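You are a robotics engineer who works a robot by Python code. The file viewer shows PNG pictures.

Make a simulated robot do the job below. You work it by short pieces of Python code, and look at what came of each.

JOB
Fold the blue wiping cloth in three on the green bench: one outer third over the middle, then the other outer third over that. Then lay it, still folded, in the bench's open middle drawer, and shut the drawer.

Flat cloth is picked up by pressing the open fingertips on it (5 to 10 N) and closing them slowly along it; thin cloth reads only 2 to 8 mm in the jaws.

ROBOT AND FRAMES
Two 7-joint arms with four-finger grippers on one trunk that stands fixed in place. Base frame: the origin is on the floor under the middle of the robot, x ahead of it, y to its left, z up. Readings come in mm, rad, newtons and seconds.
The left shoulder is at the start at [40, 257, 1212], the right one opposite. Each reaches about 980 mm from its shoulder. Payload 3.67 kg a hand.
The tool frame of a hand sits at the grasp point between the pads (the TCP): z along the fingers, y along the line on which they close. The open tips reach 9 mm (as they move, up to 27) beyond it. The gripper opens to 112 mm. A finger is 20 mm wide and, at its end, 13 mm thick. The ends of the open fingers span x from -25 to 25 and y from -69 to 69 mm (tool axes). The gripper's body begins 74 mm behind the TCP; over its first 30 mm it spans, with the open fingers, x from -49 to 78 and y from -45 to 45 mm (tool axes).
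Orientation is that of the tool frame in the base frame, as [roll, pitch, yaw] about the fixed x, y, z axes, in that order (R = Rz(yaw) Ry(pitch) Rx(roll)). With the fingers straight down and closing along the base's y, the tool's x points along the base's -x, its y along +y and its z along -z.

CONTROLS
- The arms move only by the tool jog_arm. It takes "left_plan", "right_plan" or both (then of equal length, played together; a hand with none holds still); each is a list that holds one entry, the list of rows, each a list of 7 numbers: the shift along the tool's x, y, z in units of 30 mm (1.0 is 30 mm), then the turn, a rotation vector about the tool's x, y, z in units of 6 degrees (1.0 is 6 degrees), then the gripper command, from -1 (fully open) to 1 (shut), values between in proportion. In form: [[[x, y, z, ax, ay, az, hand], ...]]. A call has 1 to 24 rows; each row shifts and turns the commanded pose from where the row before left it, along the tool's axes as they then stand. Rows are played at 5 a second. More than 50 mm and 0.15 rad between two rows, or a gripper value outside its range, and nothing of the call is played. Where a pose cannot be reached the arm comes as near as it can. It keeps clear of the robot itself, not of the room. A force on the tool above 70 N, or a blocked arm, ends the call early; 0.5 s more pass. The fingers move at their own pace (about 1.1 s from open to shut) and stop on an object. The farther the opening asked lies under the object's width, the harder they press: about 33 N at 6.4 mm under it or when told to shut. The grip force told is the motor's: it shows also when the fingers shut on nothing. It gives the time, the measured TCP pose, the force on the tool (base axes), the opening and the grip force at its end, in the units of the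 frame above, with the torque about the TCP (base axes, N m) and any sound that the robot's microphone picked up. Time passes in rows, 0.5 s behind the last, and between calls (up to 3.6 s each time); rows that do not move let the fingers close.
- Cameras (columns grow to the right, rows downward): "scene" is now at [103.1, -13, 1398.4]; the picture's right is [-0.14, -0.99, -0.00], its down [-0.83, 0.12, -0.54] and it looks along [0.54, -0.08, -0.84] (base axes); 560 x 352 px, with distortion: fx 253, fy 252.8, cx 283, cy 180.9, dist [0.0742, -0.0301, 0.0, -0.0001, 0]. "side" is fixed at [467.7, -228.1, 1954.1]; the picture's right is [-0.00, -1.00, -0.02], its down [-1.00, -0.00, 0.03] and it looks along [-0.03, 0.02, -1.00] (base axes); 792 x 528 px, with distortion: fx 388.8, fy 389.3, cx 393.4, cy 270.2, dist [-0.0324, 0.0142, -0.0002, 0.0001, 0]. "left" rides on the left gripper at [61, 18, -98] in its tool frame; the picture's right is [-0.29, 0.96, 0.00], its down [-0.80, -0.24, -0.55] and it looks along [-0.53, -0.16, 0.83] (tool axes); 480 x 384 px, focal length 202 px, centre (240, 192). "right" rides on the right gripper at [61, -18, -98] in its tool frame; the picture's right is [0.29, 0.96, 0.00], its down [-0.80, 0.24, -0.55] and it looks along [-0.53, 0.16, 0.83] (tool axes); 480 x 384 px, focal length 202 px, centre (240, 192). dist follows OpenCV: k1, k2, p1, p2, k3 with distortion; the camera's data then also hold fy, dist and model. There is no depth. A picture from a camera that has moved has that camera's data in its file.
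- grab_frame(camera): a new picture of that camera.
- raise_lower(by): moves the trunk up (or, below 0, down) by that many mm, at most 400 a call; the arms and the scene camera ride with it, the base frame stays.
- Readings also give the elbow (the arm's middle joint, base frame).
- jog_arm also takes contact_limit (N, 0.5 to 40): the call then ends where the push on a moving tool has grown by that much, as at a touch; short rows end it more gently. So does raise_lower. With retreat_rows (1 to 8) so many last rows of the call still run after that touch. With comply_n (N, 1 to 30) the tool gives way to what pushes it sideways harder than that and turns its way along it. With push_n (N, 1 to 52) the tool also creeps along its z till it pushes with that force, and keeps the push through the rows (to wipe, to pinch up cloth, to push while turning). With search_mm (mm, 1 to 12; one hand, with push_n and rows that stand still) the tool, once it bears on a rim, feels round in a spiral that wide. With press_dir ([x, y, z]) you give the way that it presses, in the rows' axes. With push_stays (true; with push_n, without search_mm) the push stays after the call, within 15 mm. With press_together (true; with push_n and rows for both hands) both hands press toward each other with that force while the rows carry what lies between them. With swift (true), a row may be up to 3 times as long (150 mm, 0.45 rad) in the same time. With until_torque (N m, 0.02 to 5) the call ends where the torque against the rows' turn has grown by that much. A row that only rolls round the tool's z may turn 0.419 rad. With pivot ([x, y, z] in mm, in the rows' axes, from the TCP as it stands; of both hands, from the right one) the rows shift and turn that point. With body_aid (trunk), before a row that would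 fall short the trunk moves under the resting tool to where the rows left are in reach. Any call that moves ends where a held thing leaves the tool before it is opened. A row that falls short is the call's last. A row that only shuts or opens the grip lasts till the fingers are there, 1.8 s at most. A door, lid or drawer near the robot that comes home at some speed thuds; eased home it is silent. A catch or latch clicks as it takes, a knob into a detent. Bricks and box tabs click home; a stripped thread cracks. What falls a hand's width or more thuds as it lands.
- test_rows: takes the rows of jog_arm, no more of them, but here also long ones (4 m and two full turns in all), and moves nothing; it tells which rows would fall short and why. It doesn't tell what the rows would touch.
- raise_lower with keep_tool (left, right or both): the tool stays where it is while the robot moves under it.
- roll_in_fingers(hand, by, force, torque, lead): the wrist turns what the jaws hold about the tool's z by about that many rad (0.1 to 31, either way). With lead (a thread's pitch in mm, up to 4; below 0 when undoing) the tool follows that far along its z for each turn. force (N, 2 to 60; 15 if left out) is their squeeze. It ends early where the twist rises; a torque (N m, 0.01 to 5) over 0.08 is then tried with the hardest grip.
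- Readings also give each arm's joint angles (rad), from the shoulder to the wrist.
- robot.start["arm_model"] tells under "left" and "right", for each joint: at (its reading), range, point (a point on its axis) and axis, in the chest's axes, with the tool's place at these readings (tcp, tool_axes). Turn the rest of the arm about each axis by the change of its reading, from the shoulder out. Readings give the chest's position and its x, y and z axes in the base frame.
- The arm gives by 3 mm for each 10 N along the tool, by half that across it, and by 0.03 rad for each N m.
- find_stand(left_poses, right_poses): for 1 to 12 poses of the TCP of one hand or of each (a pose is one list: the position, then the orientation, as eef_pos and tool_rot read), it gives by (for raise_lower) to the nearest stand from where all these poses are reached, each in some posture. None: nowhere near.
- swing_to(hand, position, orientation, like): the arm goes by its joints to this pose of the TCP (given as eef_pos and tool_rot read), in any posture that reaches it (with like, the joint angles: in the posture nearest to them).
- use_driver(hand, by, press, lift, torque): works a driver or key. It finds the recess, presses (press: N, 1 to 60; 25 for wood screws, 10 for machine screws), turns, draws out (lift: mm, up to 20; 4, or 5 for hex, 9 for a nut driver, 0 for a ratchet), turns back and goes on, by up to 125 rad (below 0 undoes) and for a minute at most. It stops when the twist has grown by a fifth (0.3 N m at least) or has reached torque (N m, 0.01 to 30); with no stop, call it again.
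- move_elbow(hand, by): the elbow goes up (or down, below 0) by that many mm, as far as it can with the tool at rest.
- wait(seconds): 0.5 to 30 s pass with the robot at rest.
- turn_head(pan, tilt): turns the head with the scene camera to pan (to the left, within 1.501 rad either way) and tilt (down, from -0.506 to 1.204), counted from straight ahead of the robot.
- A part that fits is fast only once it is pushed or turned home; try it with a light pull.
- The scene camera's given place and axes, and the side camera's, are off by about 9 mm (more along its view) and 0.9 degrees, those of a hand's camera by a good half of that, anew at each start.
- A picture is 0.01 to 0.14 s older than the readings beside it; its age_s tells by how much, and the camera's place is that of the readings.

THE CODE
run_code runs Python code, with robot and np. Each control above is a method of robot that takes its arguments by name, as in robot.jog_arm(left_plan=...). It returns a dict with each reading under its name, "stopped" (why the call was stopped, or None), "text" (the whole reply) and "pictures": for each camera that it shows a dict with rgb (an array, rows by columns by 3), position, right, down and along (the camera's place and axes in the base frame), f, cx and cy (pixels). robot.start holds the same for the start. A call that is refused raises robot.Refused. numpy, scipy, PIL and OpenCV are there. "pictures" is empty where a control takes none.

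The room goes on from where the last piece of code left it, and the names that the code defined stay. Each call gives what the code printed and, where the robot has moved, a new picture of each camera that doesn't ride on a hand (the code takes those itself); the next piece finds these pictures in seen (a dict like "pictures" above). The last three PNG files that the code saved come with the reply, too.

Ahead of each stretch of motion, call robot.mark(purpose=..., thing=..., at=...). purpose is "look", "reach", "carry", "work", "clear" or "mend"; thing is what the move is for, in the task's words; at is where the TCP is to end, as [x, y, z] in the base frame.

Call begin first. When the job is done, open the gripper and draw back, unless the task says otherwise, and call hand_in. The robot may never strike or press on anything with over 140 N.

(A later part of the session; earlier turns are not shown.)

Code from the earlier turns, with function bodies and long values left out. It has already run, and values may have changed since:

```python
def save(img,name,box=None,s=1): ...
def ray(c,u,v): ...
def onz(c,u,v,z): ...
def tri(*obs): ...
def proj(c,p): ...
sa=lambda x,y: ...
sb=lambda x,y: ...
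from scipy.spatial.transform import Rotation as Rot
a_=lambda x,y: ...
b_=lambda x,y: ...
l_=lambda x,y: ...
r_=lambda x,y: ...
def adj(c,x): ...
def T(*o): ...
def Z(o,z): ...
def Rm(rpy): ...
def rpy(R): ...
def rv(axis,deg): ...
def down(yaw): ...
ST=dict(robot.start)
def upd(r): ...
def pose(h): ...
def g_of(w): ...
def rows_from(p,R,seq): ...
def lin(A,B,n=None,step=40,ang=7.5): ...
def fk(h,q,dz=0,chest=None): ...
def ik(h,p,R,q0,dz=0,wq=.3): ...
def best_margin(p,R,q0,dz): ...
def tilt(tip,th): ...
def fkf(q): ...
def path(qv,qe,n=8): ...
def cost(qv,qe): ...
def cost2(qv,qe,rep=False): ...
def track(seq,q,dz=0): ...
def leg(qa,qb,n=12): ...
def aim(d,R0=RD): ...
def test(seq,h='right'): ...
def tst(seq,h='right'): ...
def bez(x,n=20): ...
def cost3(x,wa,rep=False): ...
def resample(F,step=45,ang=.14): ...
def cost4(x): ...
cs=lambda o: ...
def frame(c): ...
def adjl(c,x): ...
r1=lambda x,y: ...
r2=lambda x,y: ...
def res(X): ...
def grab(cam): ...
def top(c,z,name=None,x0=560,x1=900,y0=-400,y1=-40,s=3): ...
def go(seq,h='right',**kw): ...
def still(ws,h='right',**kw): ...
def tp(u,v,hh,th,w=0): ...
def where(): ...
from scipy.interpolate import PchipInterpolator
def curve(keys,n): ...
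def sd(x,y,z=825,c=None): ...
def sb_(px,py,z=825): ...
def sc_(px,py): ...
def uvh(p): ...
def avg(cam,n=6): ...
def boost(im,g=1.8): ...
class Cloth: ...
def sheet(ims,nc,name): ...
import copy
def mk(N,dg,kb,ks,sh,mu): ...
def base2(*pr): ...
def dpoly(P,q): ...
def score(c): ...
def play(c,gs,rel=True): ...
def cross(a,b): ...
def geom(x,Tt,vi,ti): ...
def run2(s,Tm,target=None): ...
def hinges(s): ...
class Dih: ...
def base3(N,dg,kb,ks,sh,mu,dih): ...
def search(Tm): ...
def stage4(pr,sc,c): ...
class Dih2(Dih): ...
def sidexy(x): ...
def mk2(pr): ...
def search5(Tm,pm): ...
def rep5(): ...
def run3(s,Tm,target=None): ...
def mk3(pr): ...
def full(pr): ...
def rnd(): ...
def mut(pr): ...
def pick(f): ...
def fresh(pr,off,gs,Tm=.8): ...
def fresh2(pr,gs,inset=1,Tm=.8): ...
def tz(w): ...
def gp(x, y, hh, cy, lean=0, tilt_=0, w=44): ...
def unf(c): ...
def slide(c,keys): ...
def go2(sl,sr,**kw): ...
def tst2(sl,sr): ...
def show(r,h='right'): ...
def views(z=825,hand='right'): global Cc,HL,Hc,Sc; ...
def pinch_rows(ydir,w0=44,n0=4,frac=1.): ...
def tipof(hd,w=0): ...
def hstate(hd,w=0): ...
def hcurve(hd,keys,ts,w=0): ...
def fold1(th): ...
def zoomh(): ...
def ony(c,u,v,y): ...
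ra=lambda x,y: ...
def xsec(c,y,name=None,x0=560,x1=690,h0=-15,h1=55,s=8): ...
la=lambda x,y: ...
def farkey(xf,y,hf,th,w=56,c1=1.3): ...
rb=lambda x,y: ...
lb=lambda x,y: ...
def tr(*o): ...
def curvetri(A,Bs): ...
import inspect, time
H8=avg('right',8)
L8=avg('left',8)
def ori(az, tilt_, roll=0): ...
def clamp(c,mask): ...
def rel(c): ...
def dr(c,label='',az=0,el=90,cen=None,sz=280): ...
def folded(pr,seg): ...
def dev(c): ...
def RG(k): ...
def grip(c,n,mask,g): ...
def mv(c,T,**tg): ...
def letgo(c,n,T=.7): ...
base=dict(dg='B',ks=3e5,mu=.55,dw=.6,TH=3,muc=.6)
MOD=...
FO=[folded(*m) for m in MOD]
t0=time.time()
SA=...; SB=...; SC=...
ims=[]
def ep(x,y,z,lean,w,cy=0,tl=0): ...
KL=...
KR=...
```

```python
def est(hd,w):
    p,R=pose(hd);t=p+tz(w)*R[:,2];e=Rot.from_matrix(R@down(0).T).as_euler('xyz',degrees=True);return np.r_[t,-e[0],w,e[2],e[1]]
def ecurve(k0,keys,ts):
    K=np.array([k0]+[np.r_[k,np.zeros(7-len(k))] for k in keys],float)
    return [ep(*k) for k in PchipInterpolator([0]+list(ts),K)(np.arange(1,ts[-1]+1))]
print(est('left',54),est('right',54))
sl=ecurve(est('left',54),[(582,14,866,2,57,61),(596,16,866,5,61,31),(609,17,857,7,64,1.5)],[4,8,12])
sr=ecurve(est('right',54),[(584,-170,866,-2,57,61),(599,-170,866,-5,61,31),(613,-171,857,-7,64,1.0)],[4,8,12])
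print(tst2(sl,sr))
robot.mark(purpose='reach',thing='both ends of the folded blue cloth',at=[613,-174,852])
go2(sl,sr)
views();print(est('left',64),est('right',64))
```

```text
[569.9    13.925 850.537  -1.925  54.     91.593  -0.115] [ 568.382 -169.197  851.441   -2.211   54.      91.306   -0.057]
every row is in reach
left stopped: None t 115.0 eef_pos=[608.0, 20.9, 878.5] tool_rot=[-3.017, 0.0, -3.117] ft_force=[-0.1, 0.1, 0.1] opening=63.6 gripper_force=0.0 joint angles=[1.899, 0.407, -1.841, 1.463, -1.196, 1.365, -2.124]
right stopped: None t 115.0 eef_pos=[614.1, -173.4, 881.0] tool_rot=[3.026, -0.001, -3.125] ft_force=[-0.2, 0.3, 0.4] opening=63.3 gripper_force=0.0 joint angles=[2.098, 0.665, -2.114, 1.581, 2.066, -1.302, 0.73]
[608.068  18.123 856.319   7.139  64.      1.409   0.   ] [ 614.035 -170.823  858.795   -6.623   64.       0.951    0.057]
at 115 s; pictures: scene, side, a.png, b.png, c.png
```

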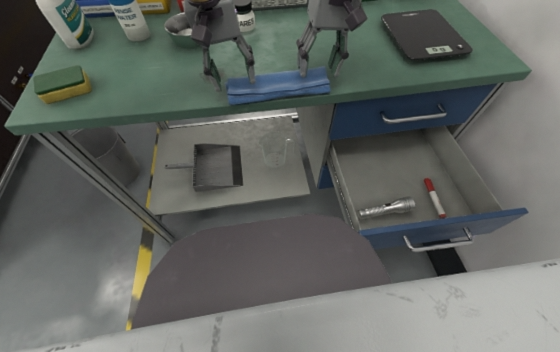

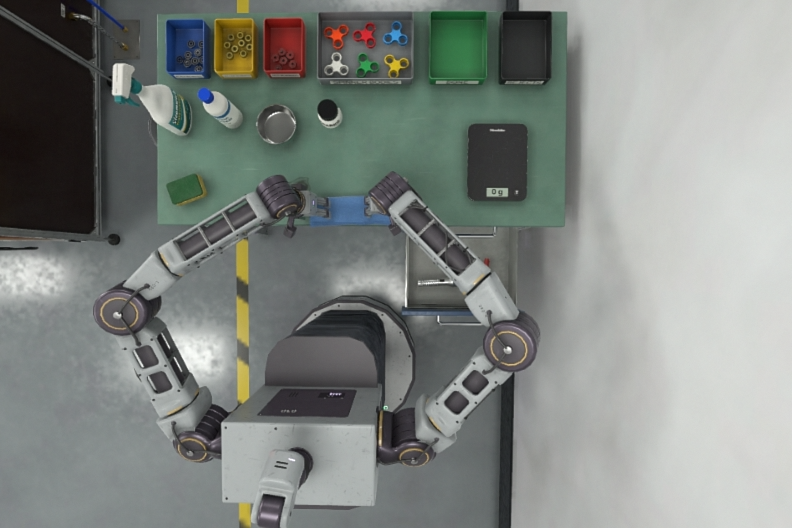

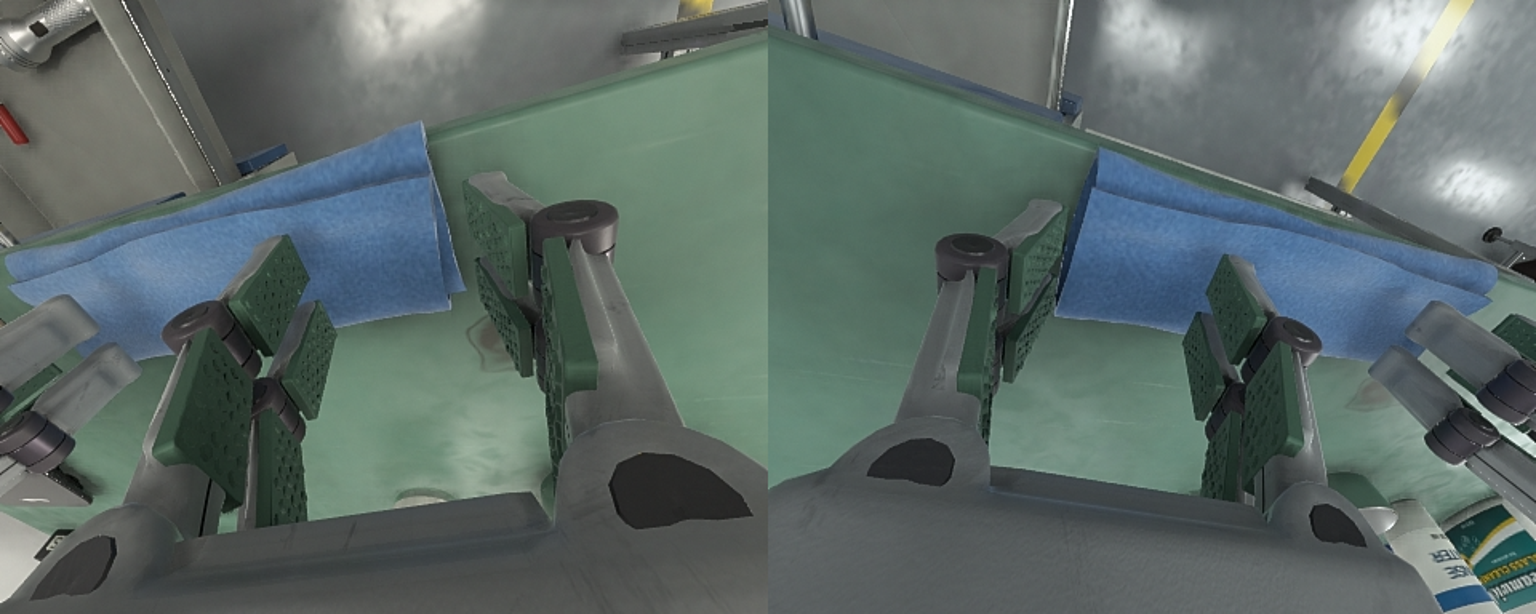

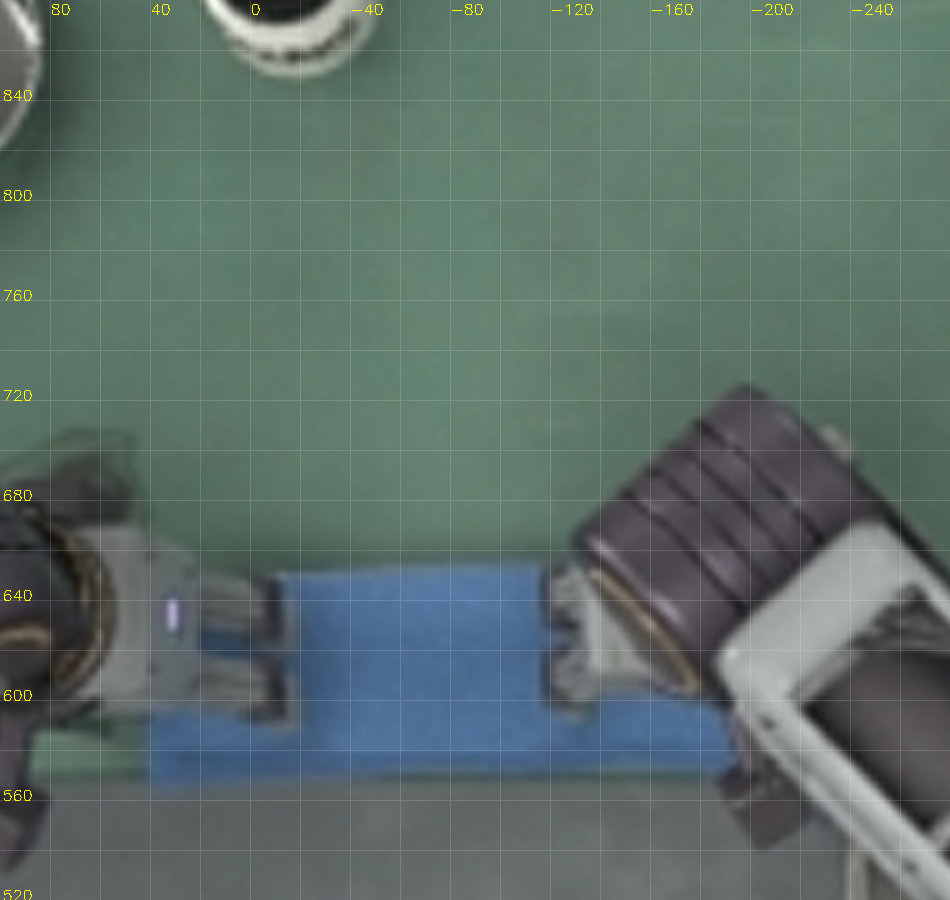

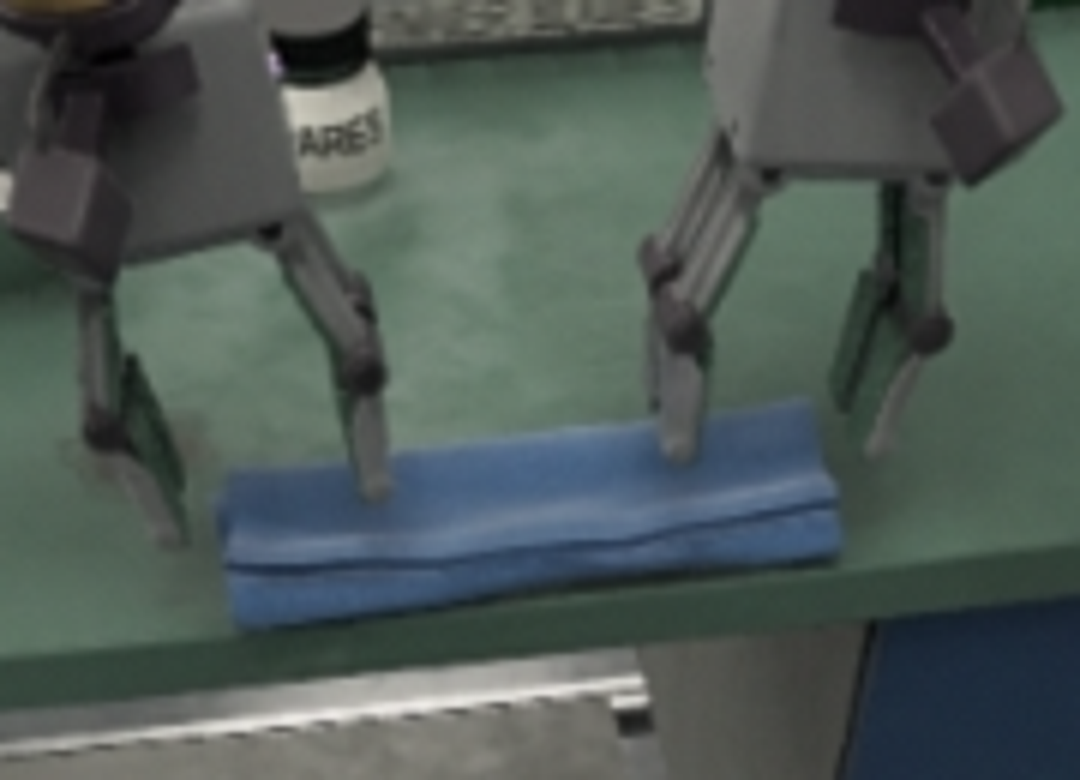

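```python
H9=avg('right',8);L9=avg('left',8)
save(L9['rgb'],'a.png',(200,60,340,210),7);save(H9['rgb'],'b.png',(140,70,280,220),7)
save(np.hstack([L9['rgb'][130:240,0:110],H9['rgb'][130:240,370:480]]),'c.png',None,7)
print(H9['position'],L9['position'])
```

```text
[ 547.682 -197.862  976.281] [552.681  45.942 967.854]
at 115 s; pictures: a.png, b.png, c.png
```

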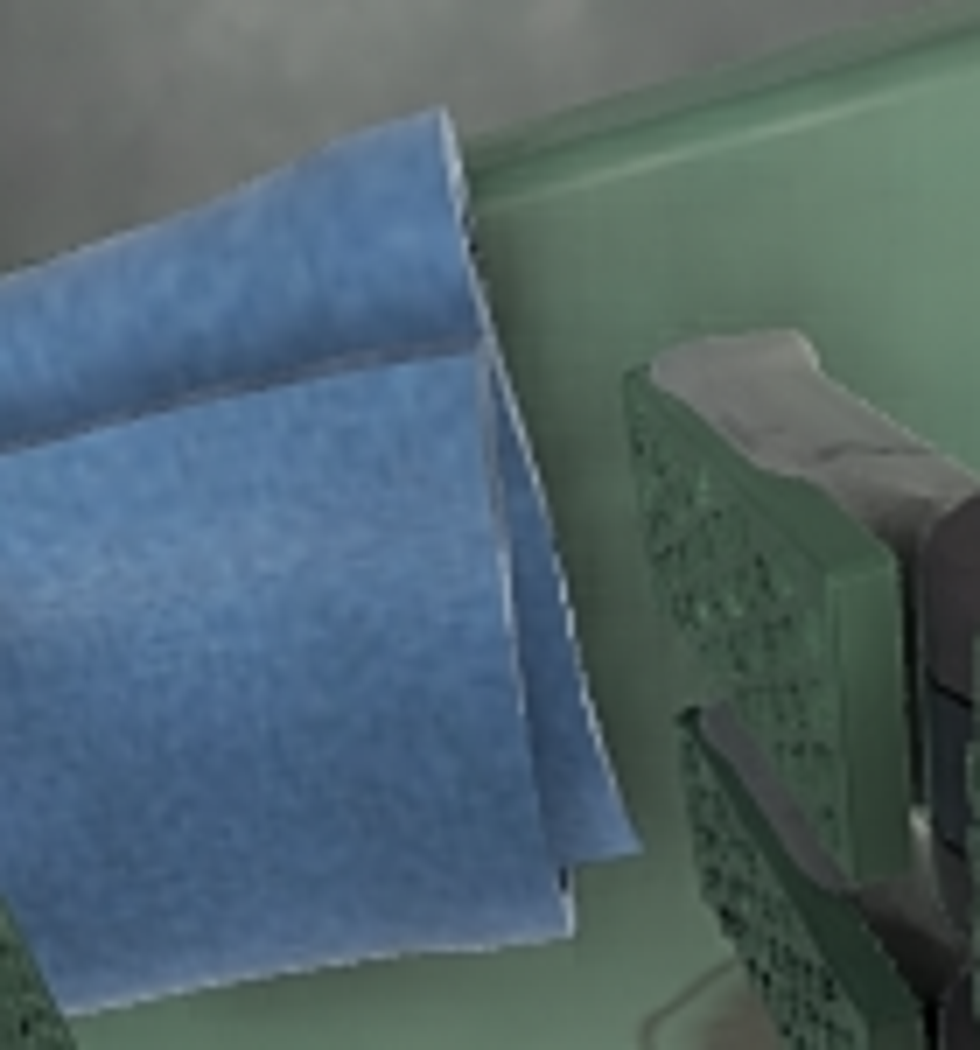

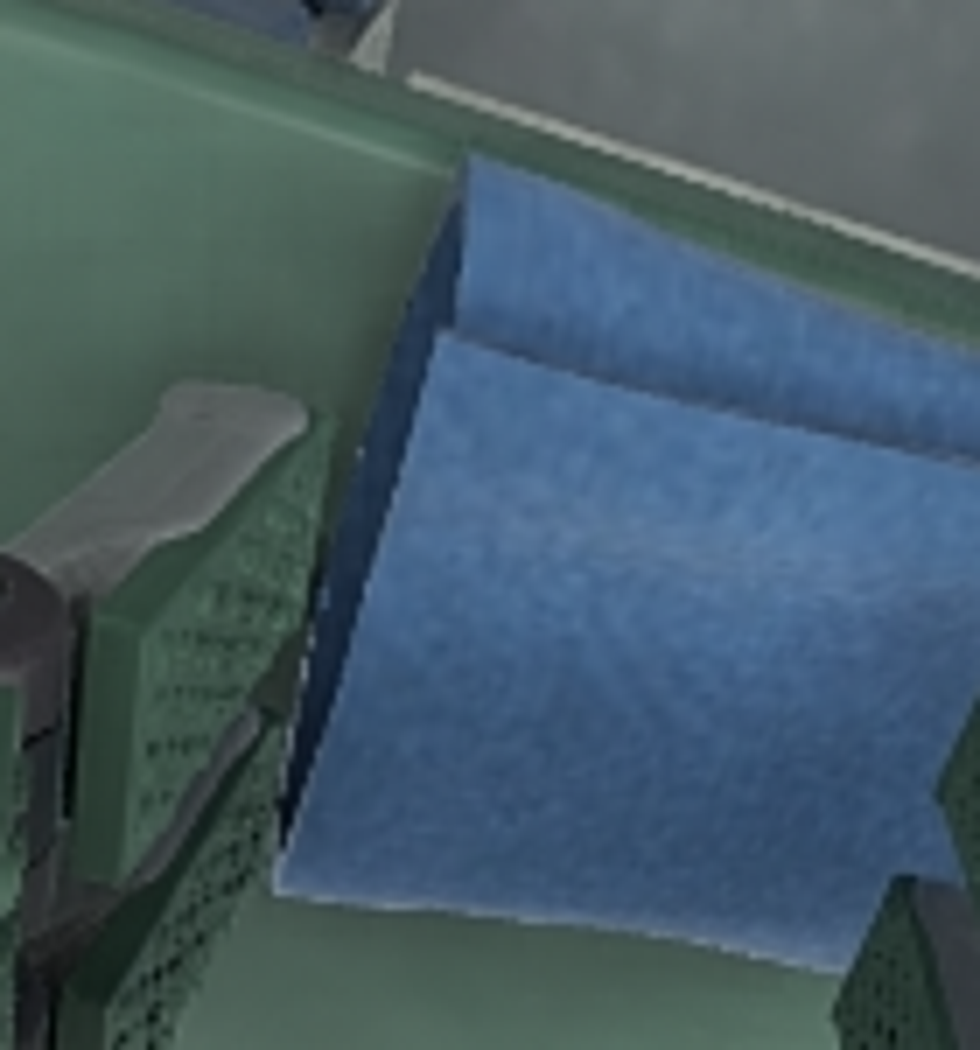

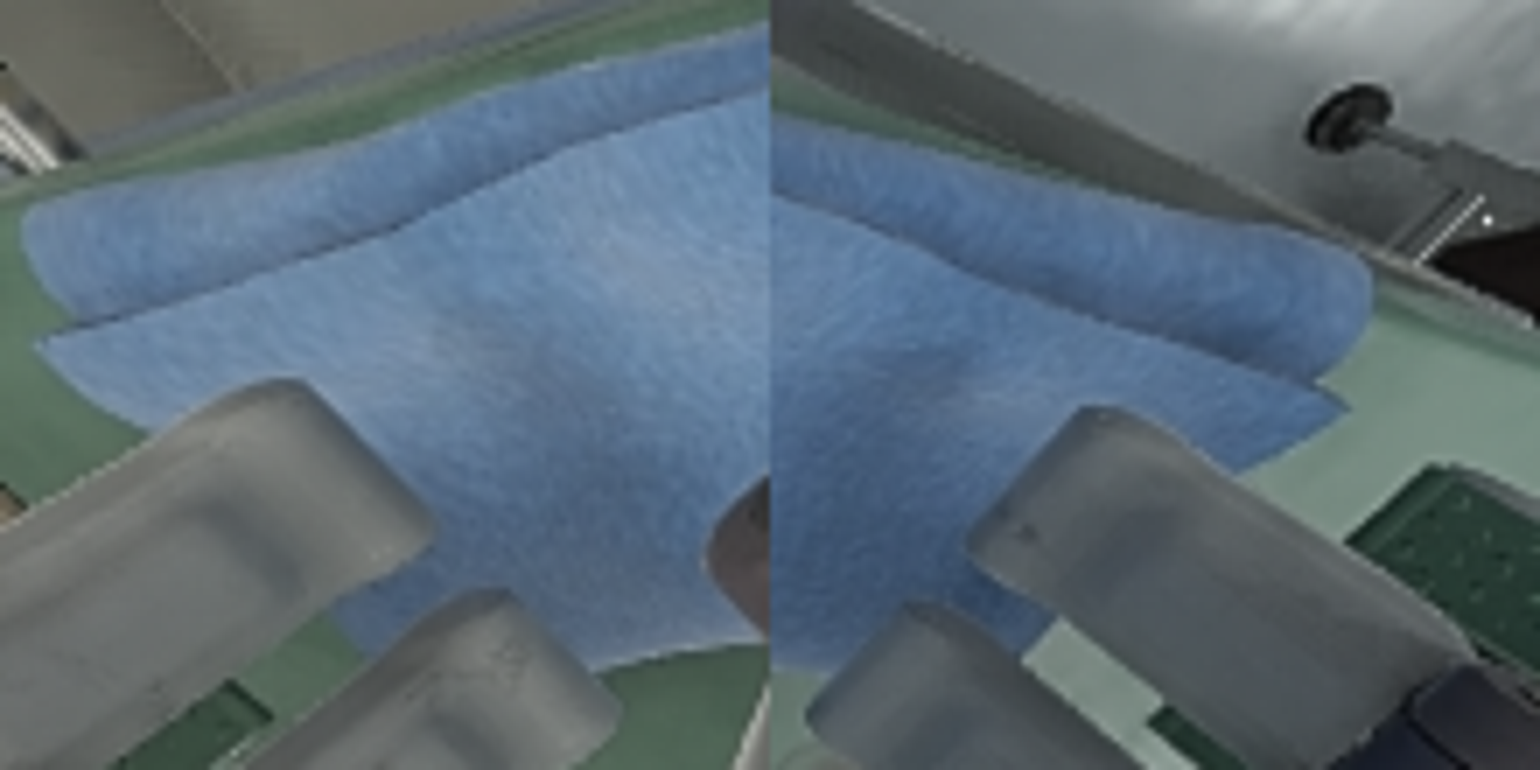

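```python
A_=lambda u,v:(L9,200+u/7-.5,60+v/7-.5);B_=lambda u,v:(H9,140+u/7-.5,70+v/7-.5)
print('L flap corner',tri(A_(480,350),(H9,370+(1350-770)/7-.5,130+408/7-.5),(L8,952/4-.5,786/4-.5)))
print('R flap corner',tri(B_(442,330),(L9,35/7-.5,130+346/7-.5),(H8,90+895/7-.5,60+497/7-.5)))
print('L near fold',tri(A_(443,108),(L8,1032/4-.5,742/4-.5)));print('R near fold',tri(B_(470,152),(H8,90+1028/7-.5,60+487/7-.5)),'far',tri(B_(274,888),(H8,90+105/7-.5,60+160/7-.5)))
for z in (826,836):
    print(z,'L',[onz(*A_(u,v),z)[:2].round(1).tolist() for u,v in((443,108),(545,510),(640,850),(510,600),(573,932))])
    print(z,'R',[onz(*B_(u,v),z)[:2].round(1).tolist() for u,v in((470,152),(358,452),(308,640),(365,600),(274,888))])
print('L pad corners',onz(*A_(622,375),852.3).round(1),onz(*A_(678,715),852.3).round(1));print('R pad',onz(*B_(333,418),855.1).round(1))
```

```text
L flap corner (array([580.5,  39.8, 844.5]), [1.4, 0.6, 2.0])
R flap corner (array([ 584.6, -193.8,  843.3]), [1.2, 2.2, 1.5])
L near fold (array([563.8,  39.9, 835.8]), [1.1, 1.1])
R near fold (array([ 570.5, -195.2,  833.5]), [0.2, 0.2]) far (array([ 651. , -199.6,  841.2]), [0.1, 0.1])
826 L [[565.8, 39.6], [602.9, 42.7], [645.0, 47.2], [611.6, 37.7], [655.3, 38.0]]
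826 R [[571.6, -195.2], [603.3, -200.0], [626.5, -201.4], [619.9, -196.2], [662.5, -199.9]]
836 L [[564.9, 40.0], [599.4, 42.9], [638.5, 47.1], [607.5, 38.3], [648.1, 38.6]]
836 R [[570.0, -195.4], [599.6, -199.9], [621.3, -201.2], [615.1, -196.3], [654.8, -199.7]]
L pad corners [584.4  50.6 852.3] [614.4  51.8 852.3]
R pad [ 590.2 -202.1  855.1]
at 115 s; pictures: none, as the robot has not moved
```

```python
zs=[850,843,838,835,833,831,829,827.5,826,824.5,823]
sl=[ep(607.5,17.5,z,7,64,1.5) for z in zs];sr=[ep(612.5,-174.3,z,-7,64,0.3) for z in zs]
robot.mark(purpose='reach',thing='both ends of the folded blue cloth',at=[612,-177,847])
go2(sl,sr,contact_limit=2.5)
views();print(est('left',64),est('right',64))
```

```text
left stopped: stopped in row 9 (right hand): the force on the tool changed by as much as was asked; the commanded pose now lies on the row's line, as far along as the tool got t 117.6 eef_pos=[607.8, 20.3, 851.4] tool_rot=[-3.018, 0.0, -3.113] ft_force=[0.1, -0.9, 1.7] opening=63.6 gripper_force=0.7 joint angles=[1.864, 0.407, -1.857, 1.475, -1.225, 1.325, -2.115]
  | stopped in row 9 (right hand): the force on the tool changed by as much as was asked; the commanded pose now lies on the row's line, as far along as the tool got
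right stopped: stopped in row 9 (right hand): the force on the tool changed by as much as was asked; the commanded pose now lies on the row's line, as far along as the tool got t 117.6 eef_pos=[611.8, -177.1, 851.8] tool_rot=[3.021, 0.0, -3.131] ft_force=[0.4, -0.2, 3.4] opening=63.3 gripper_force=0.8 joint angles=[2.068, 0.672, -2.138, 1.599, 2.044, -1.251, 0.735]
  | stopped in row 9 (right hand): the force on the tool changed by as much as was asked; the commanded pose now lies on the row's line, as far along as the tool got
[607.879  17.545 829.217   7.081  64.      1.638   0.   ] [ 611.772 -174.411  829.608   -6.909   64.       0.607    0.   ]
at 118 s; pictures: scene, side, a.png, b.png, c.png
```

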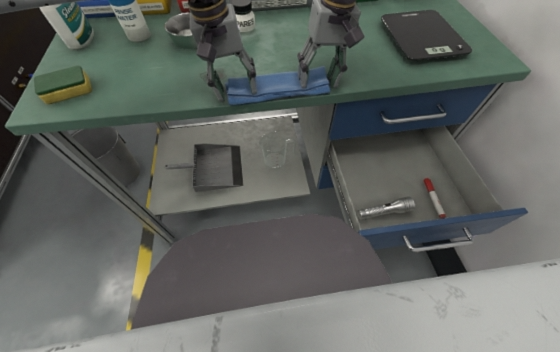

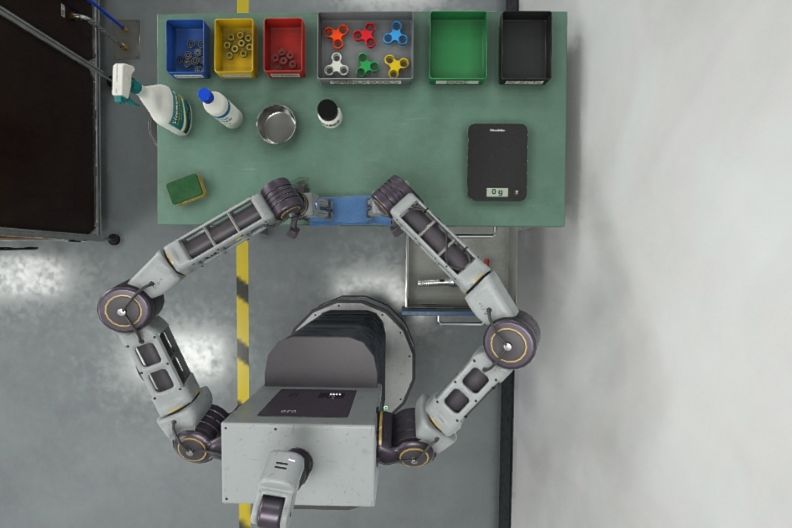

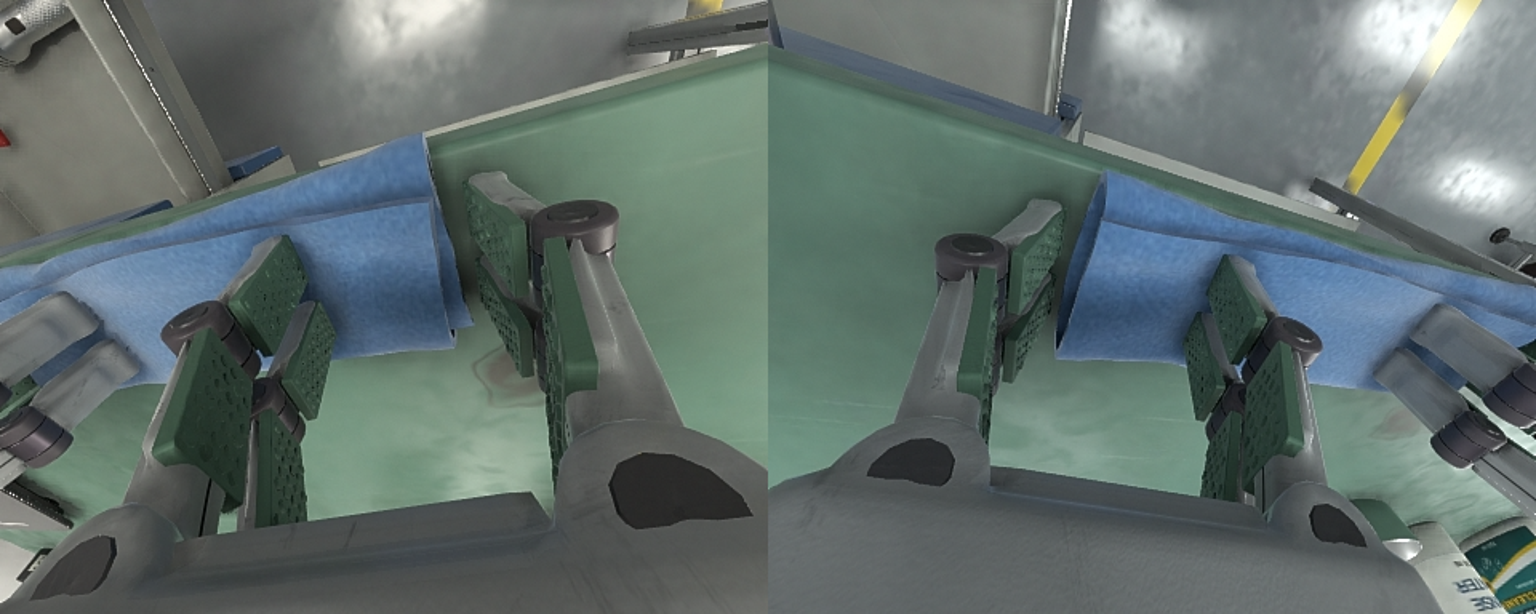

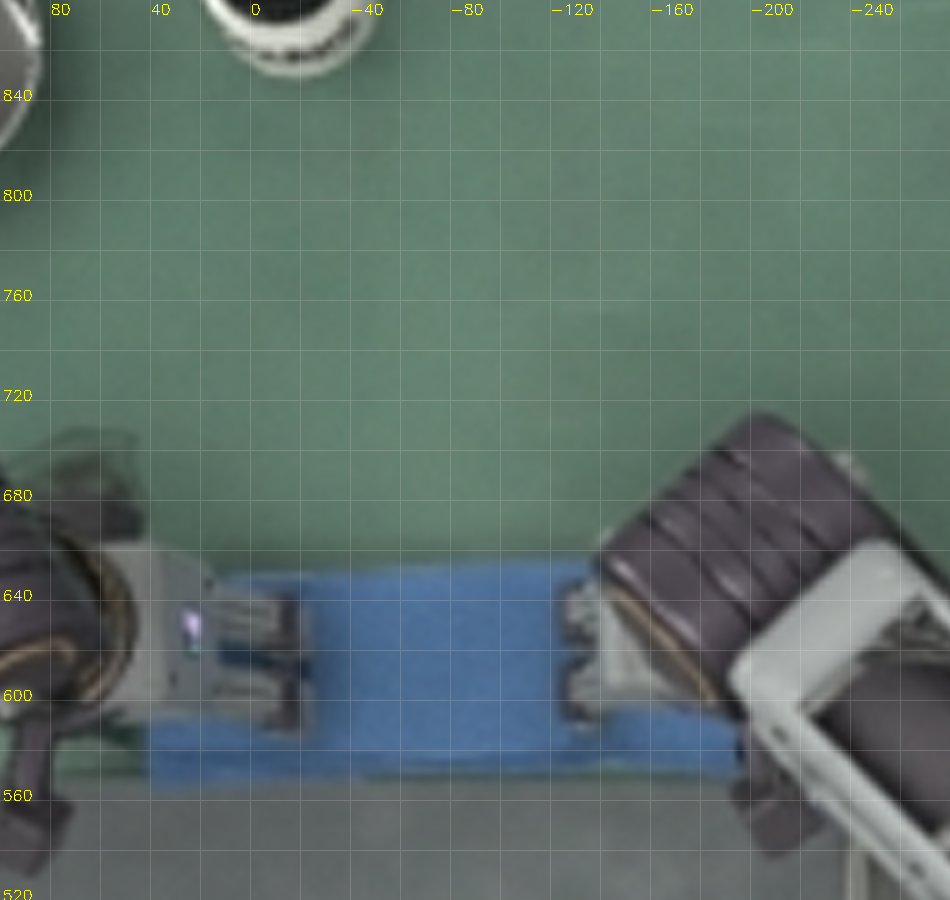

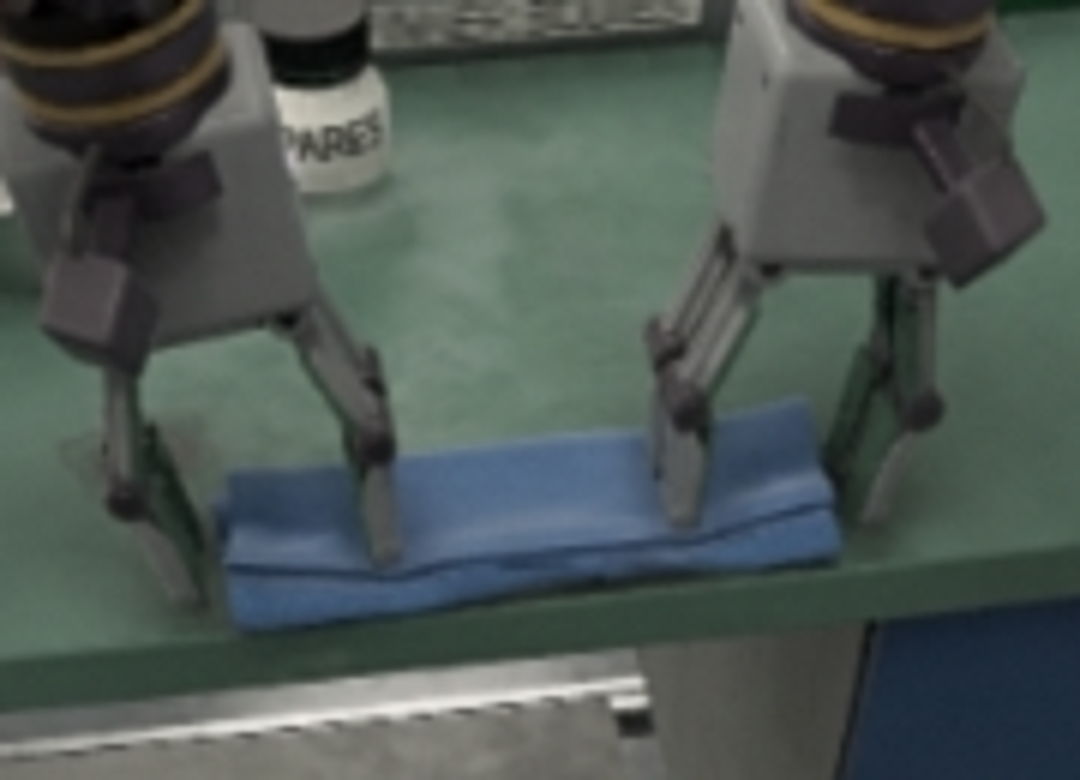

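```python
print(ST['left_wrist_torque'],ST['right_wrist_torque'])
def endpinch(hd,sg):
    k=est(hd,64);p,R=pose(hd);anchor=k[:3]-sg*32*R[:,1];seq=[]
    for w,ln in [(64,8),(64,8.8),(64,8.8),(60,9.3),(56,9.9),(52,10.6),(48,11.3),(44,12.1),(40,13),(36,14),(32,15),(28,16),(24,16.5),(20,17),(14,17),(7,17),(0,17),(0,17),(0,17)]:
        Q=ep(0,0,0,sg*ln,w,k[5])[1];wc=max(w,22);t=tz(64)+.5*(tz(wc)-tz(64))
        seq.append((anchor+sg*wc/2*Q[:,1]-t*Q[:,2],Q,w))
    return seq
sl,sr=endpinch('left',1),endpinch('right',-1);print(sl[-1][0],sr[-1][0])
assert ST['left_wrist_torque'][0]<0<ST['right_wrist_torque'][0]
robot.mark(purpose='reach',thing='both ends of the folded blue cloth',at=[float(v) for v in sr[-1][0]])
go2(sl,sr,push_n=6)
views();print(est('left',22),est('right',22),ST['left_wrist_torque'],ST['right_wrist_torque'])
```

```text
[-0.06, 0.04, 0.0] [0.09, 0.0, 0.01]
[608.282   3.448 853.276] [ 611.622 -160.296  853.573]
left stopped: None t 121.9 eef_pos=[607.1, 0.4, 852.5] tool_rot=[-2.84, 0.001, -3.117] ft_force=[-1.0, -1.8, 6.0] opening=11.6 gripper_force=30.3 joint angles=[1.803, 0.468, -1.794, 1.508, -1.197, 1.208, -2.147]
right stopped: None t 121.9 eef_pos=[611.8, -159.5, 853.1] tool_rot=[2.84, 0.003, -3.138] ft_force=[-1.0, 1.2, 6.5] opening=10.8 gripper_force=31.8 joint angles=[2.002, 0.742, -2.065, 1.607, 2.115, -1.171, 0.682]
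[607.318  -7.451 827.253  17.28   22.      1.409  -0.057] [ 611.848 -151.646  827.853  -17.28    22.       0.206   -0.172] [-0.19, 0.03, 0.0] [0.12, 0.02, 0.0]
at 122 s; pictures: scene, side, a.png, b.png, c.png
```

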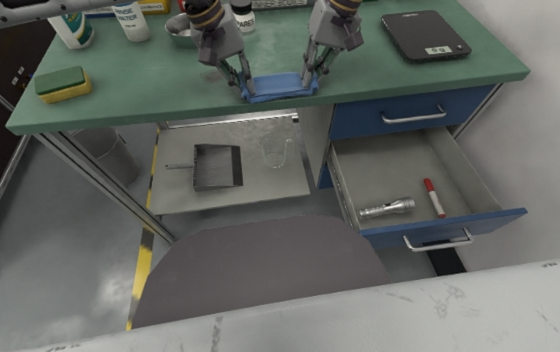

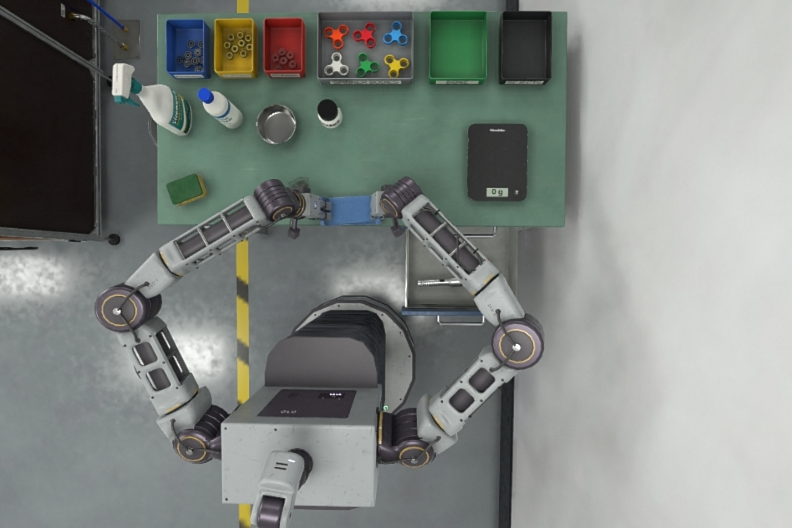

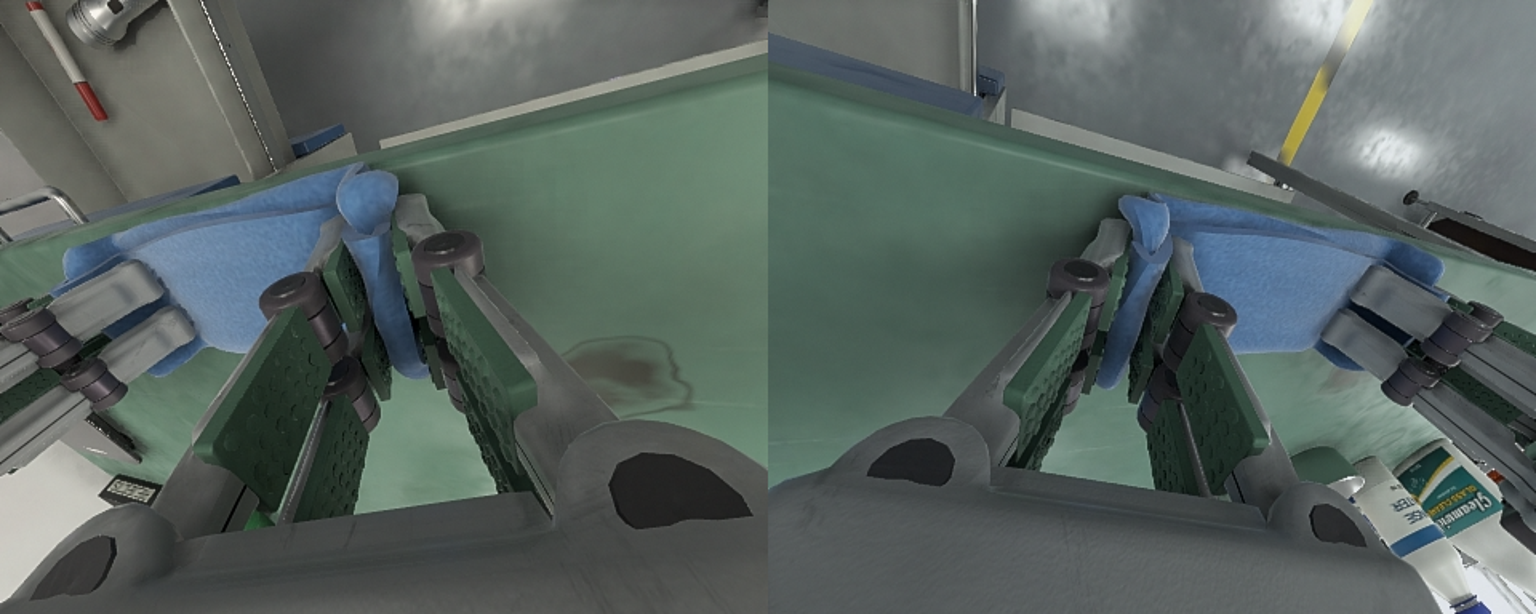

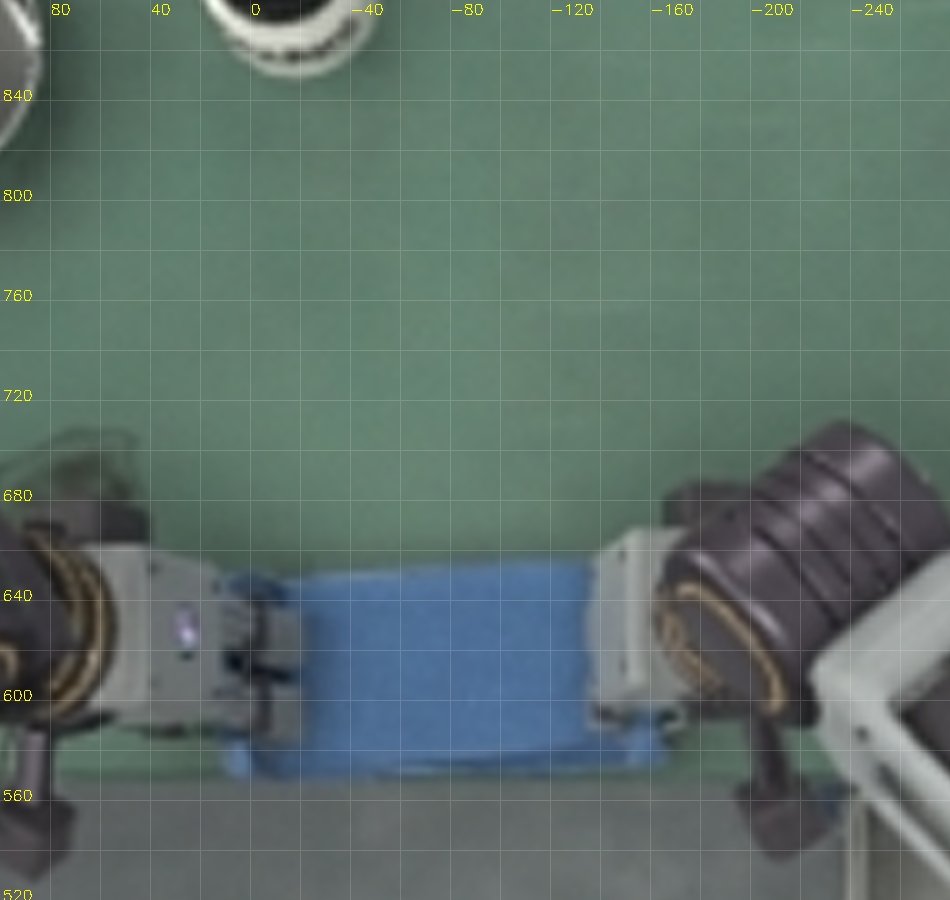

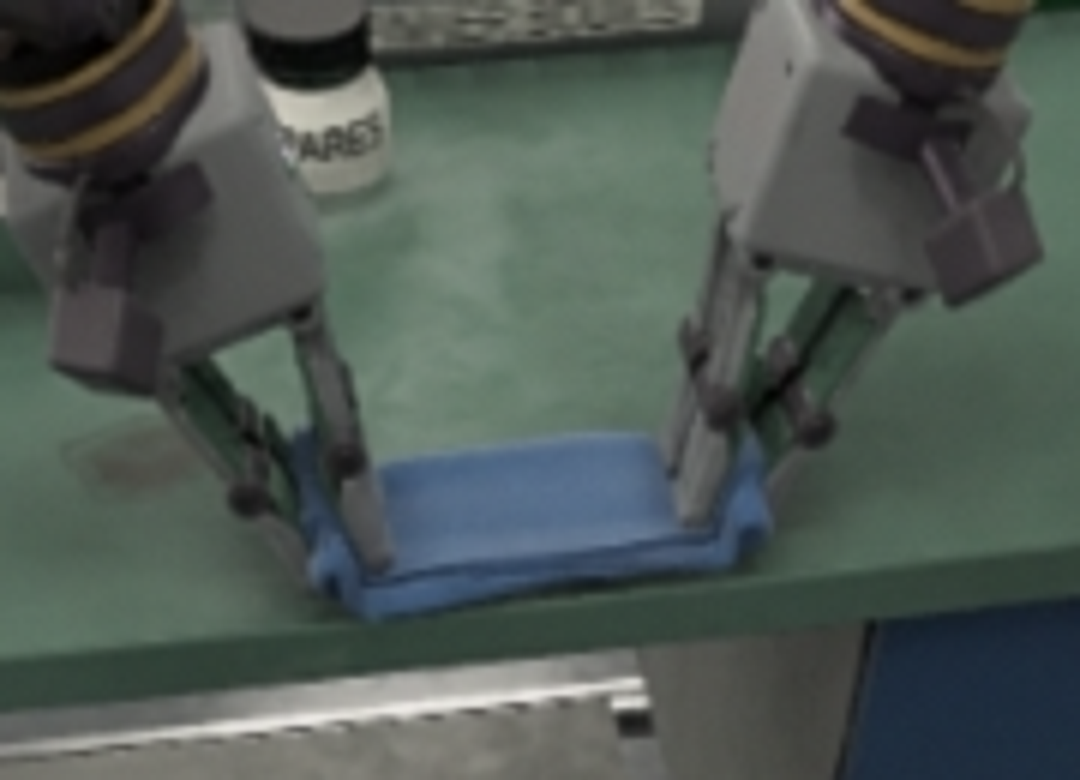

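```python
sl=ecurve(est('left',0),[(607,-10,848,24,0,1.4),(605,-20,878,33,0,1.2)],[3,6])
sr=ecurve(est('right',0),[(611.5,-150,848,-24,0,.3),(609,-155,878,-33,0,.5)],[3,6])
robot.mark(purpose='carry',thing='folded blue cloth to the open middle drawer',at=[478,-478,560])
go2(sl,sr)
views();print(est('left',0),est('right',0))
```

```text
left stopped: None t 123.7 eef_pos=[605.0, -6.4, 896.0] tool_rot=[-2.583, 0.0, -3.122] ft_force=[0.5, -0.2, -0.3] opening=11.2 gripper_force=28.2 joint angles=[1.745, 0.588, -1.67, 1.567, -1.1, 1.107, -2.227]
right stopped: None t 123.7 eef_pos=[609.7, -171.5, 898.0] tool_rot=[2.571, 0.002, -3.134] ft_force=[0.1, 0.9, -0.3] opening=10.6 gripper_force=30.2 joint angles=[1.943, 0.892, -1.934, 1.609, 2.278, -1.162, 0.539]
[605.27  -20.177 873.952  32.005   0.      1.123   0.   ] [ 609.637 -157.457  876.119  -32.693    0.       0.435   -0.115]
at 124 s; pictures: scene, side, a.png, b.png, c.png
```

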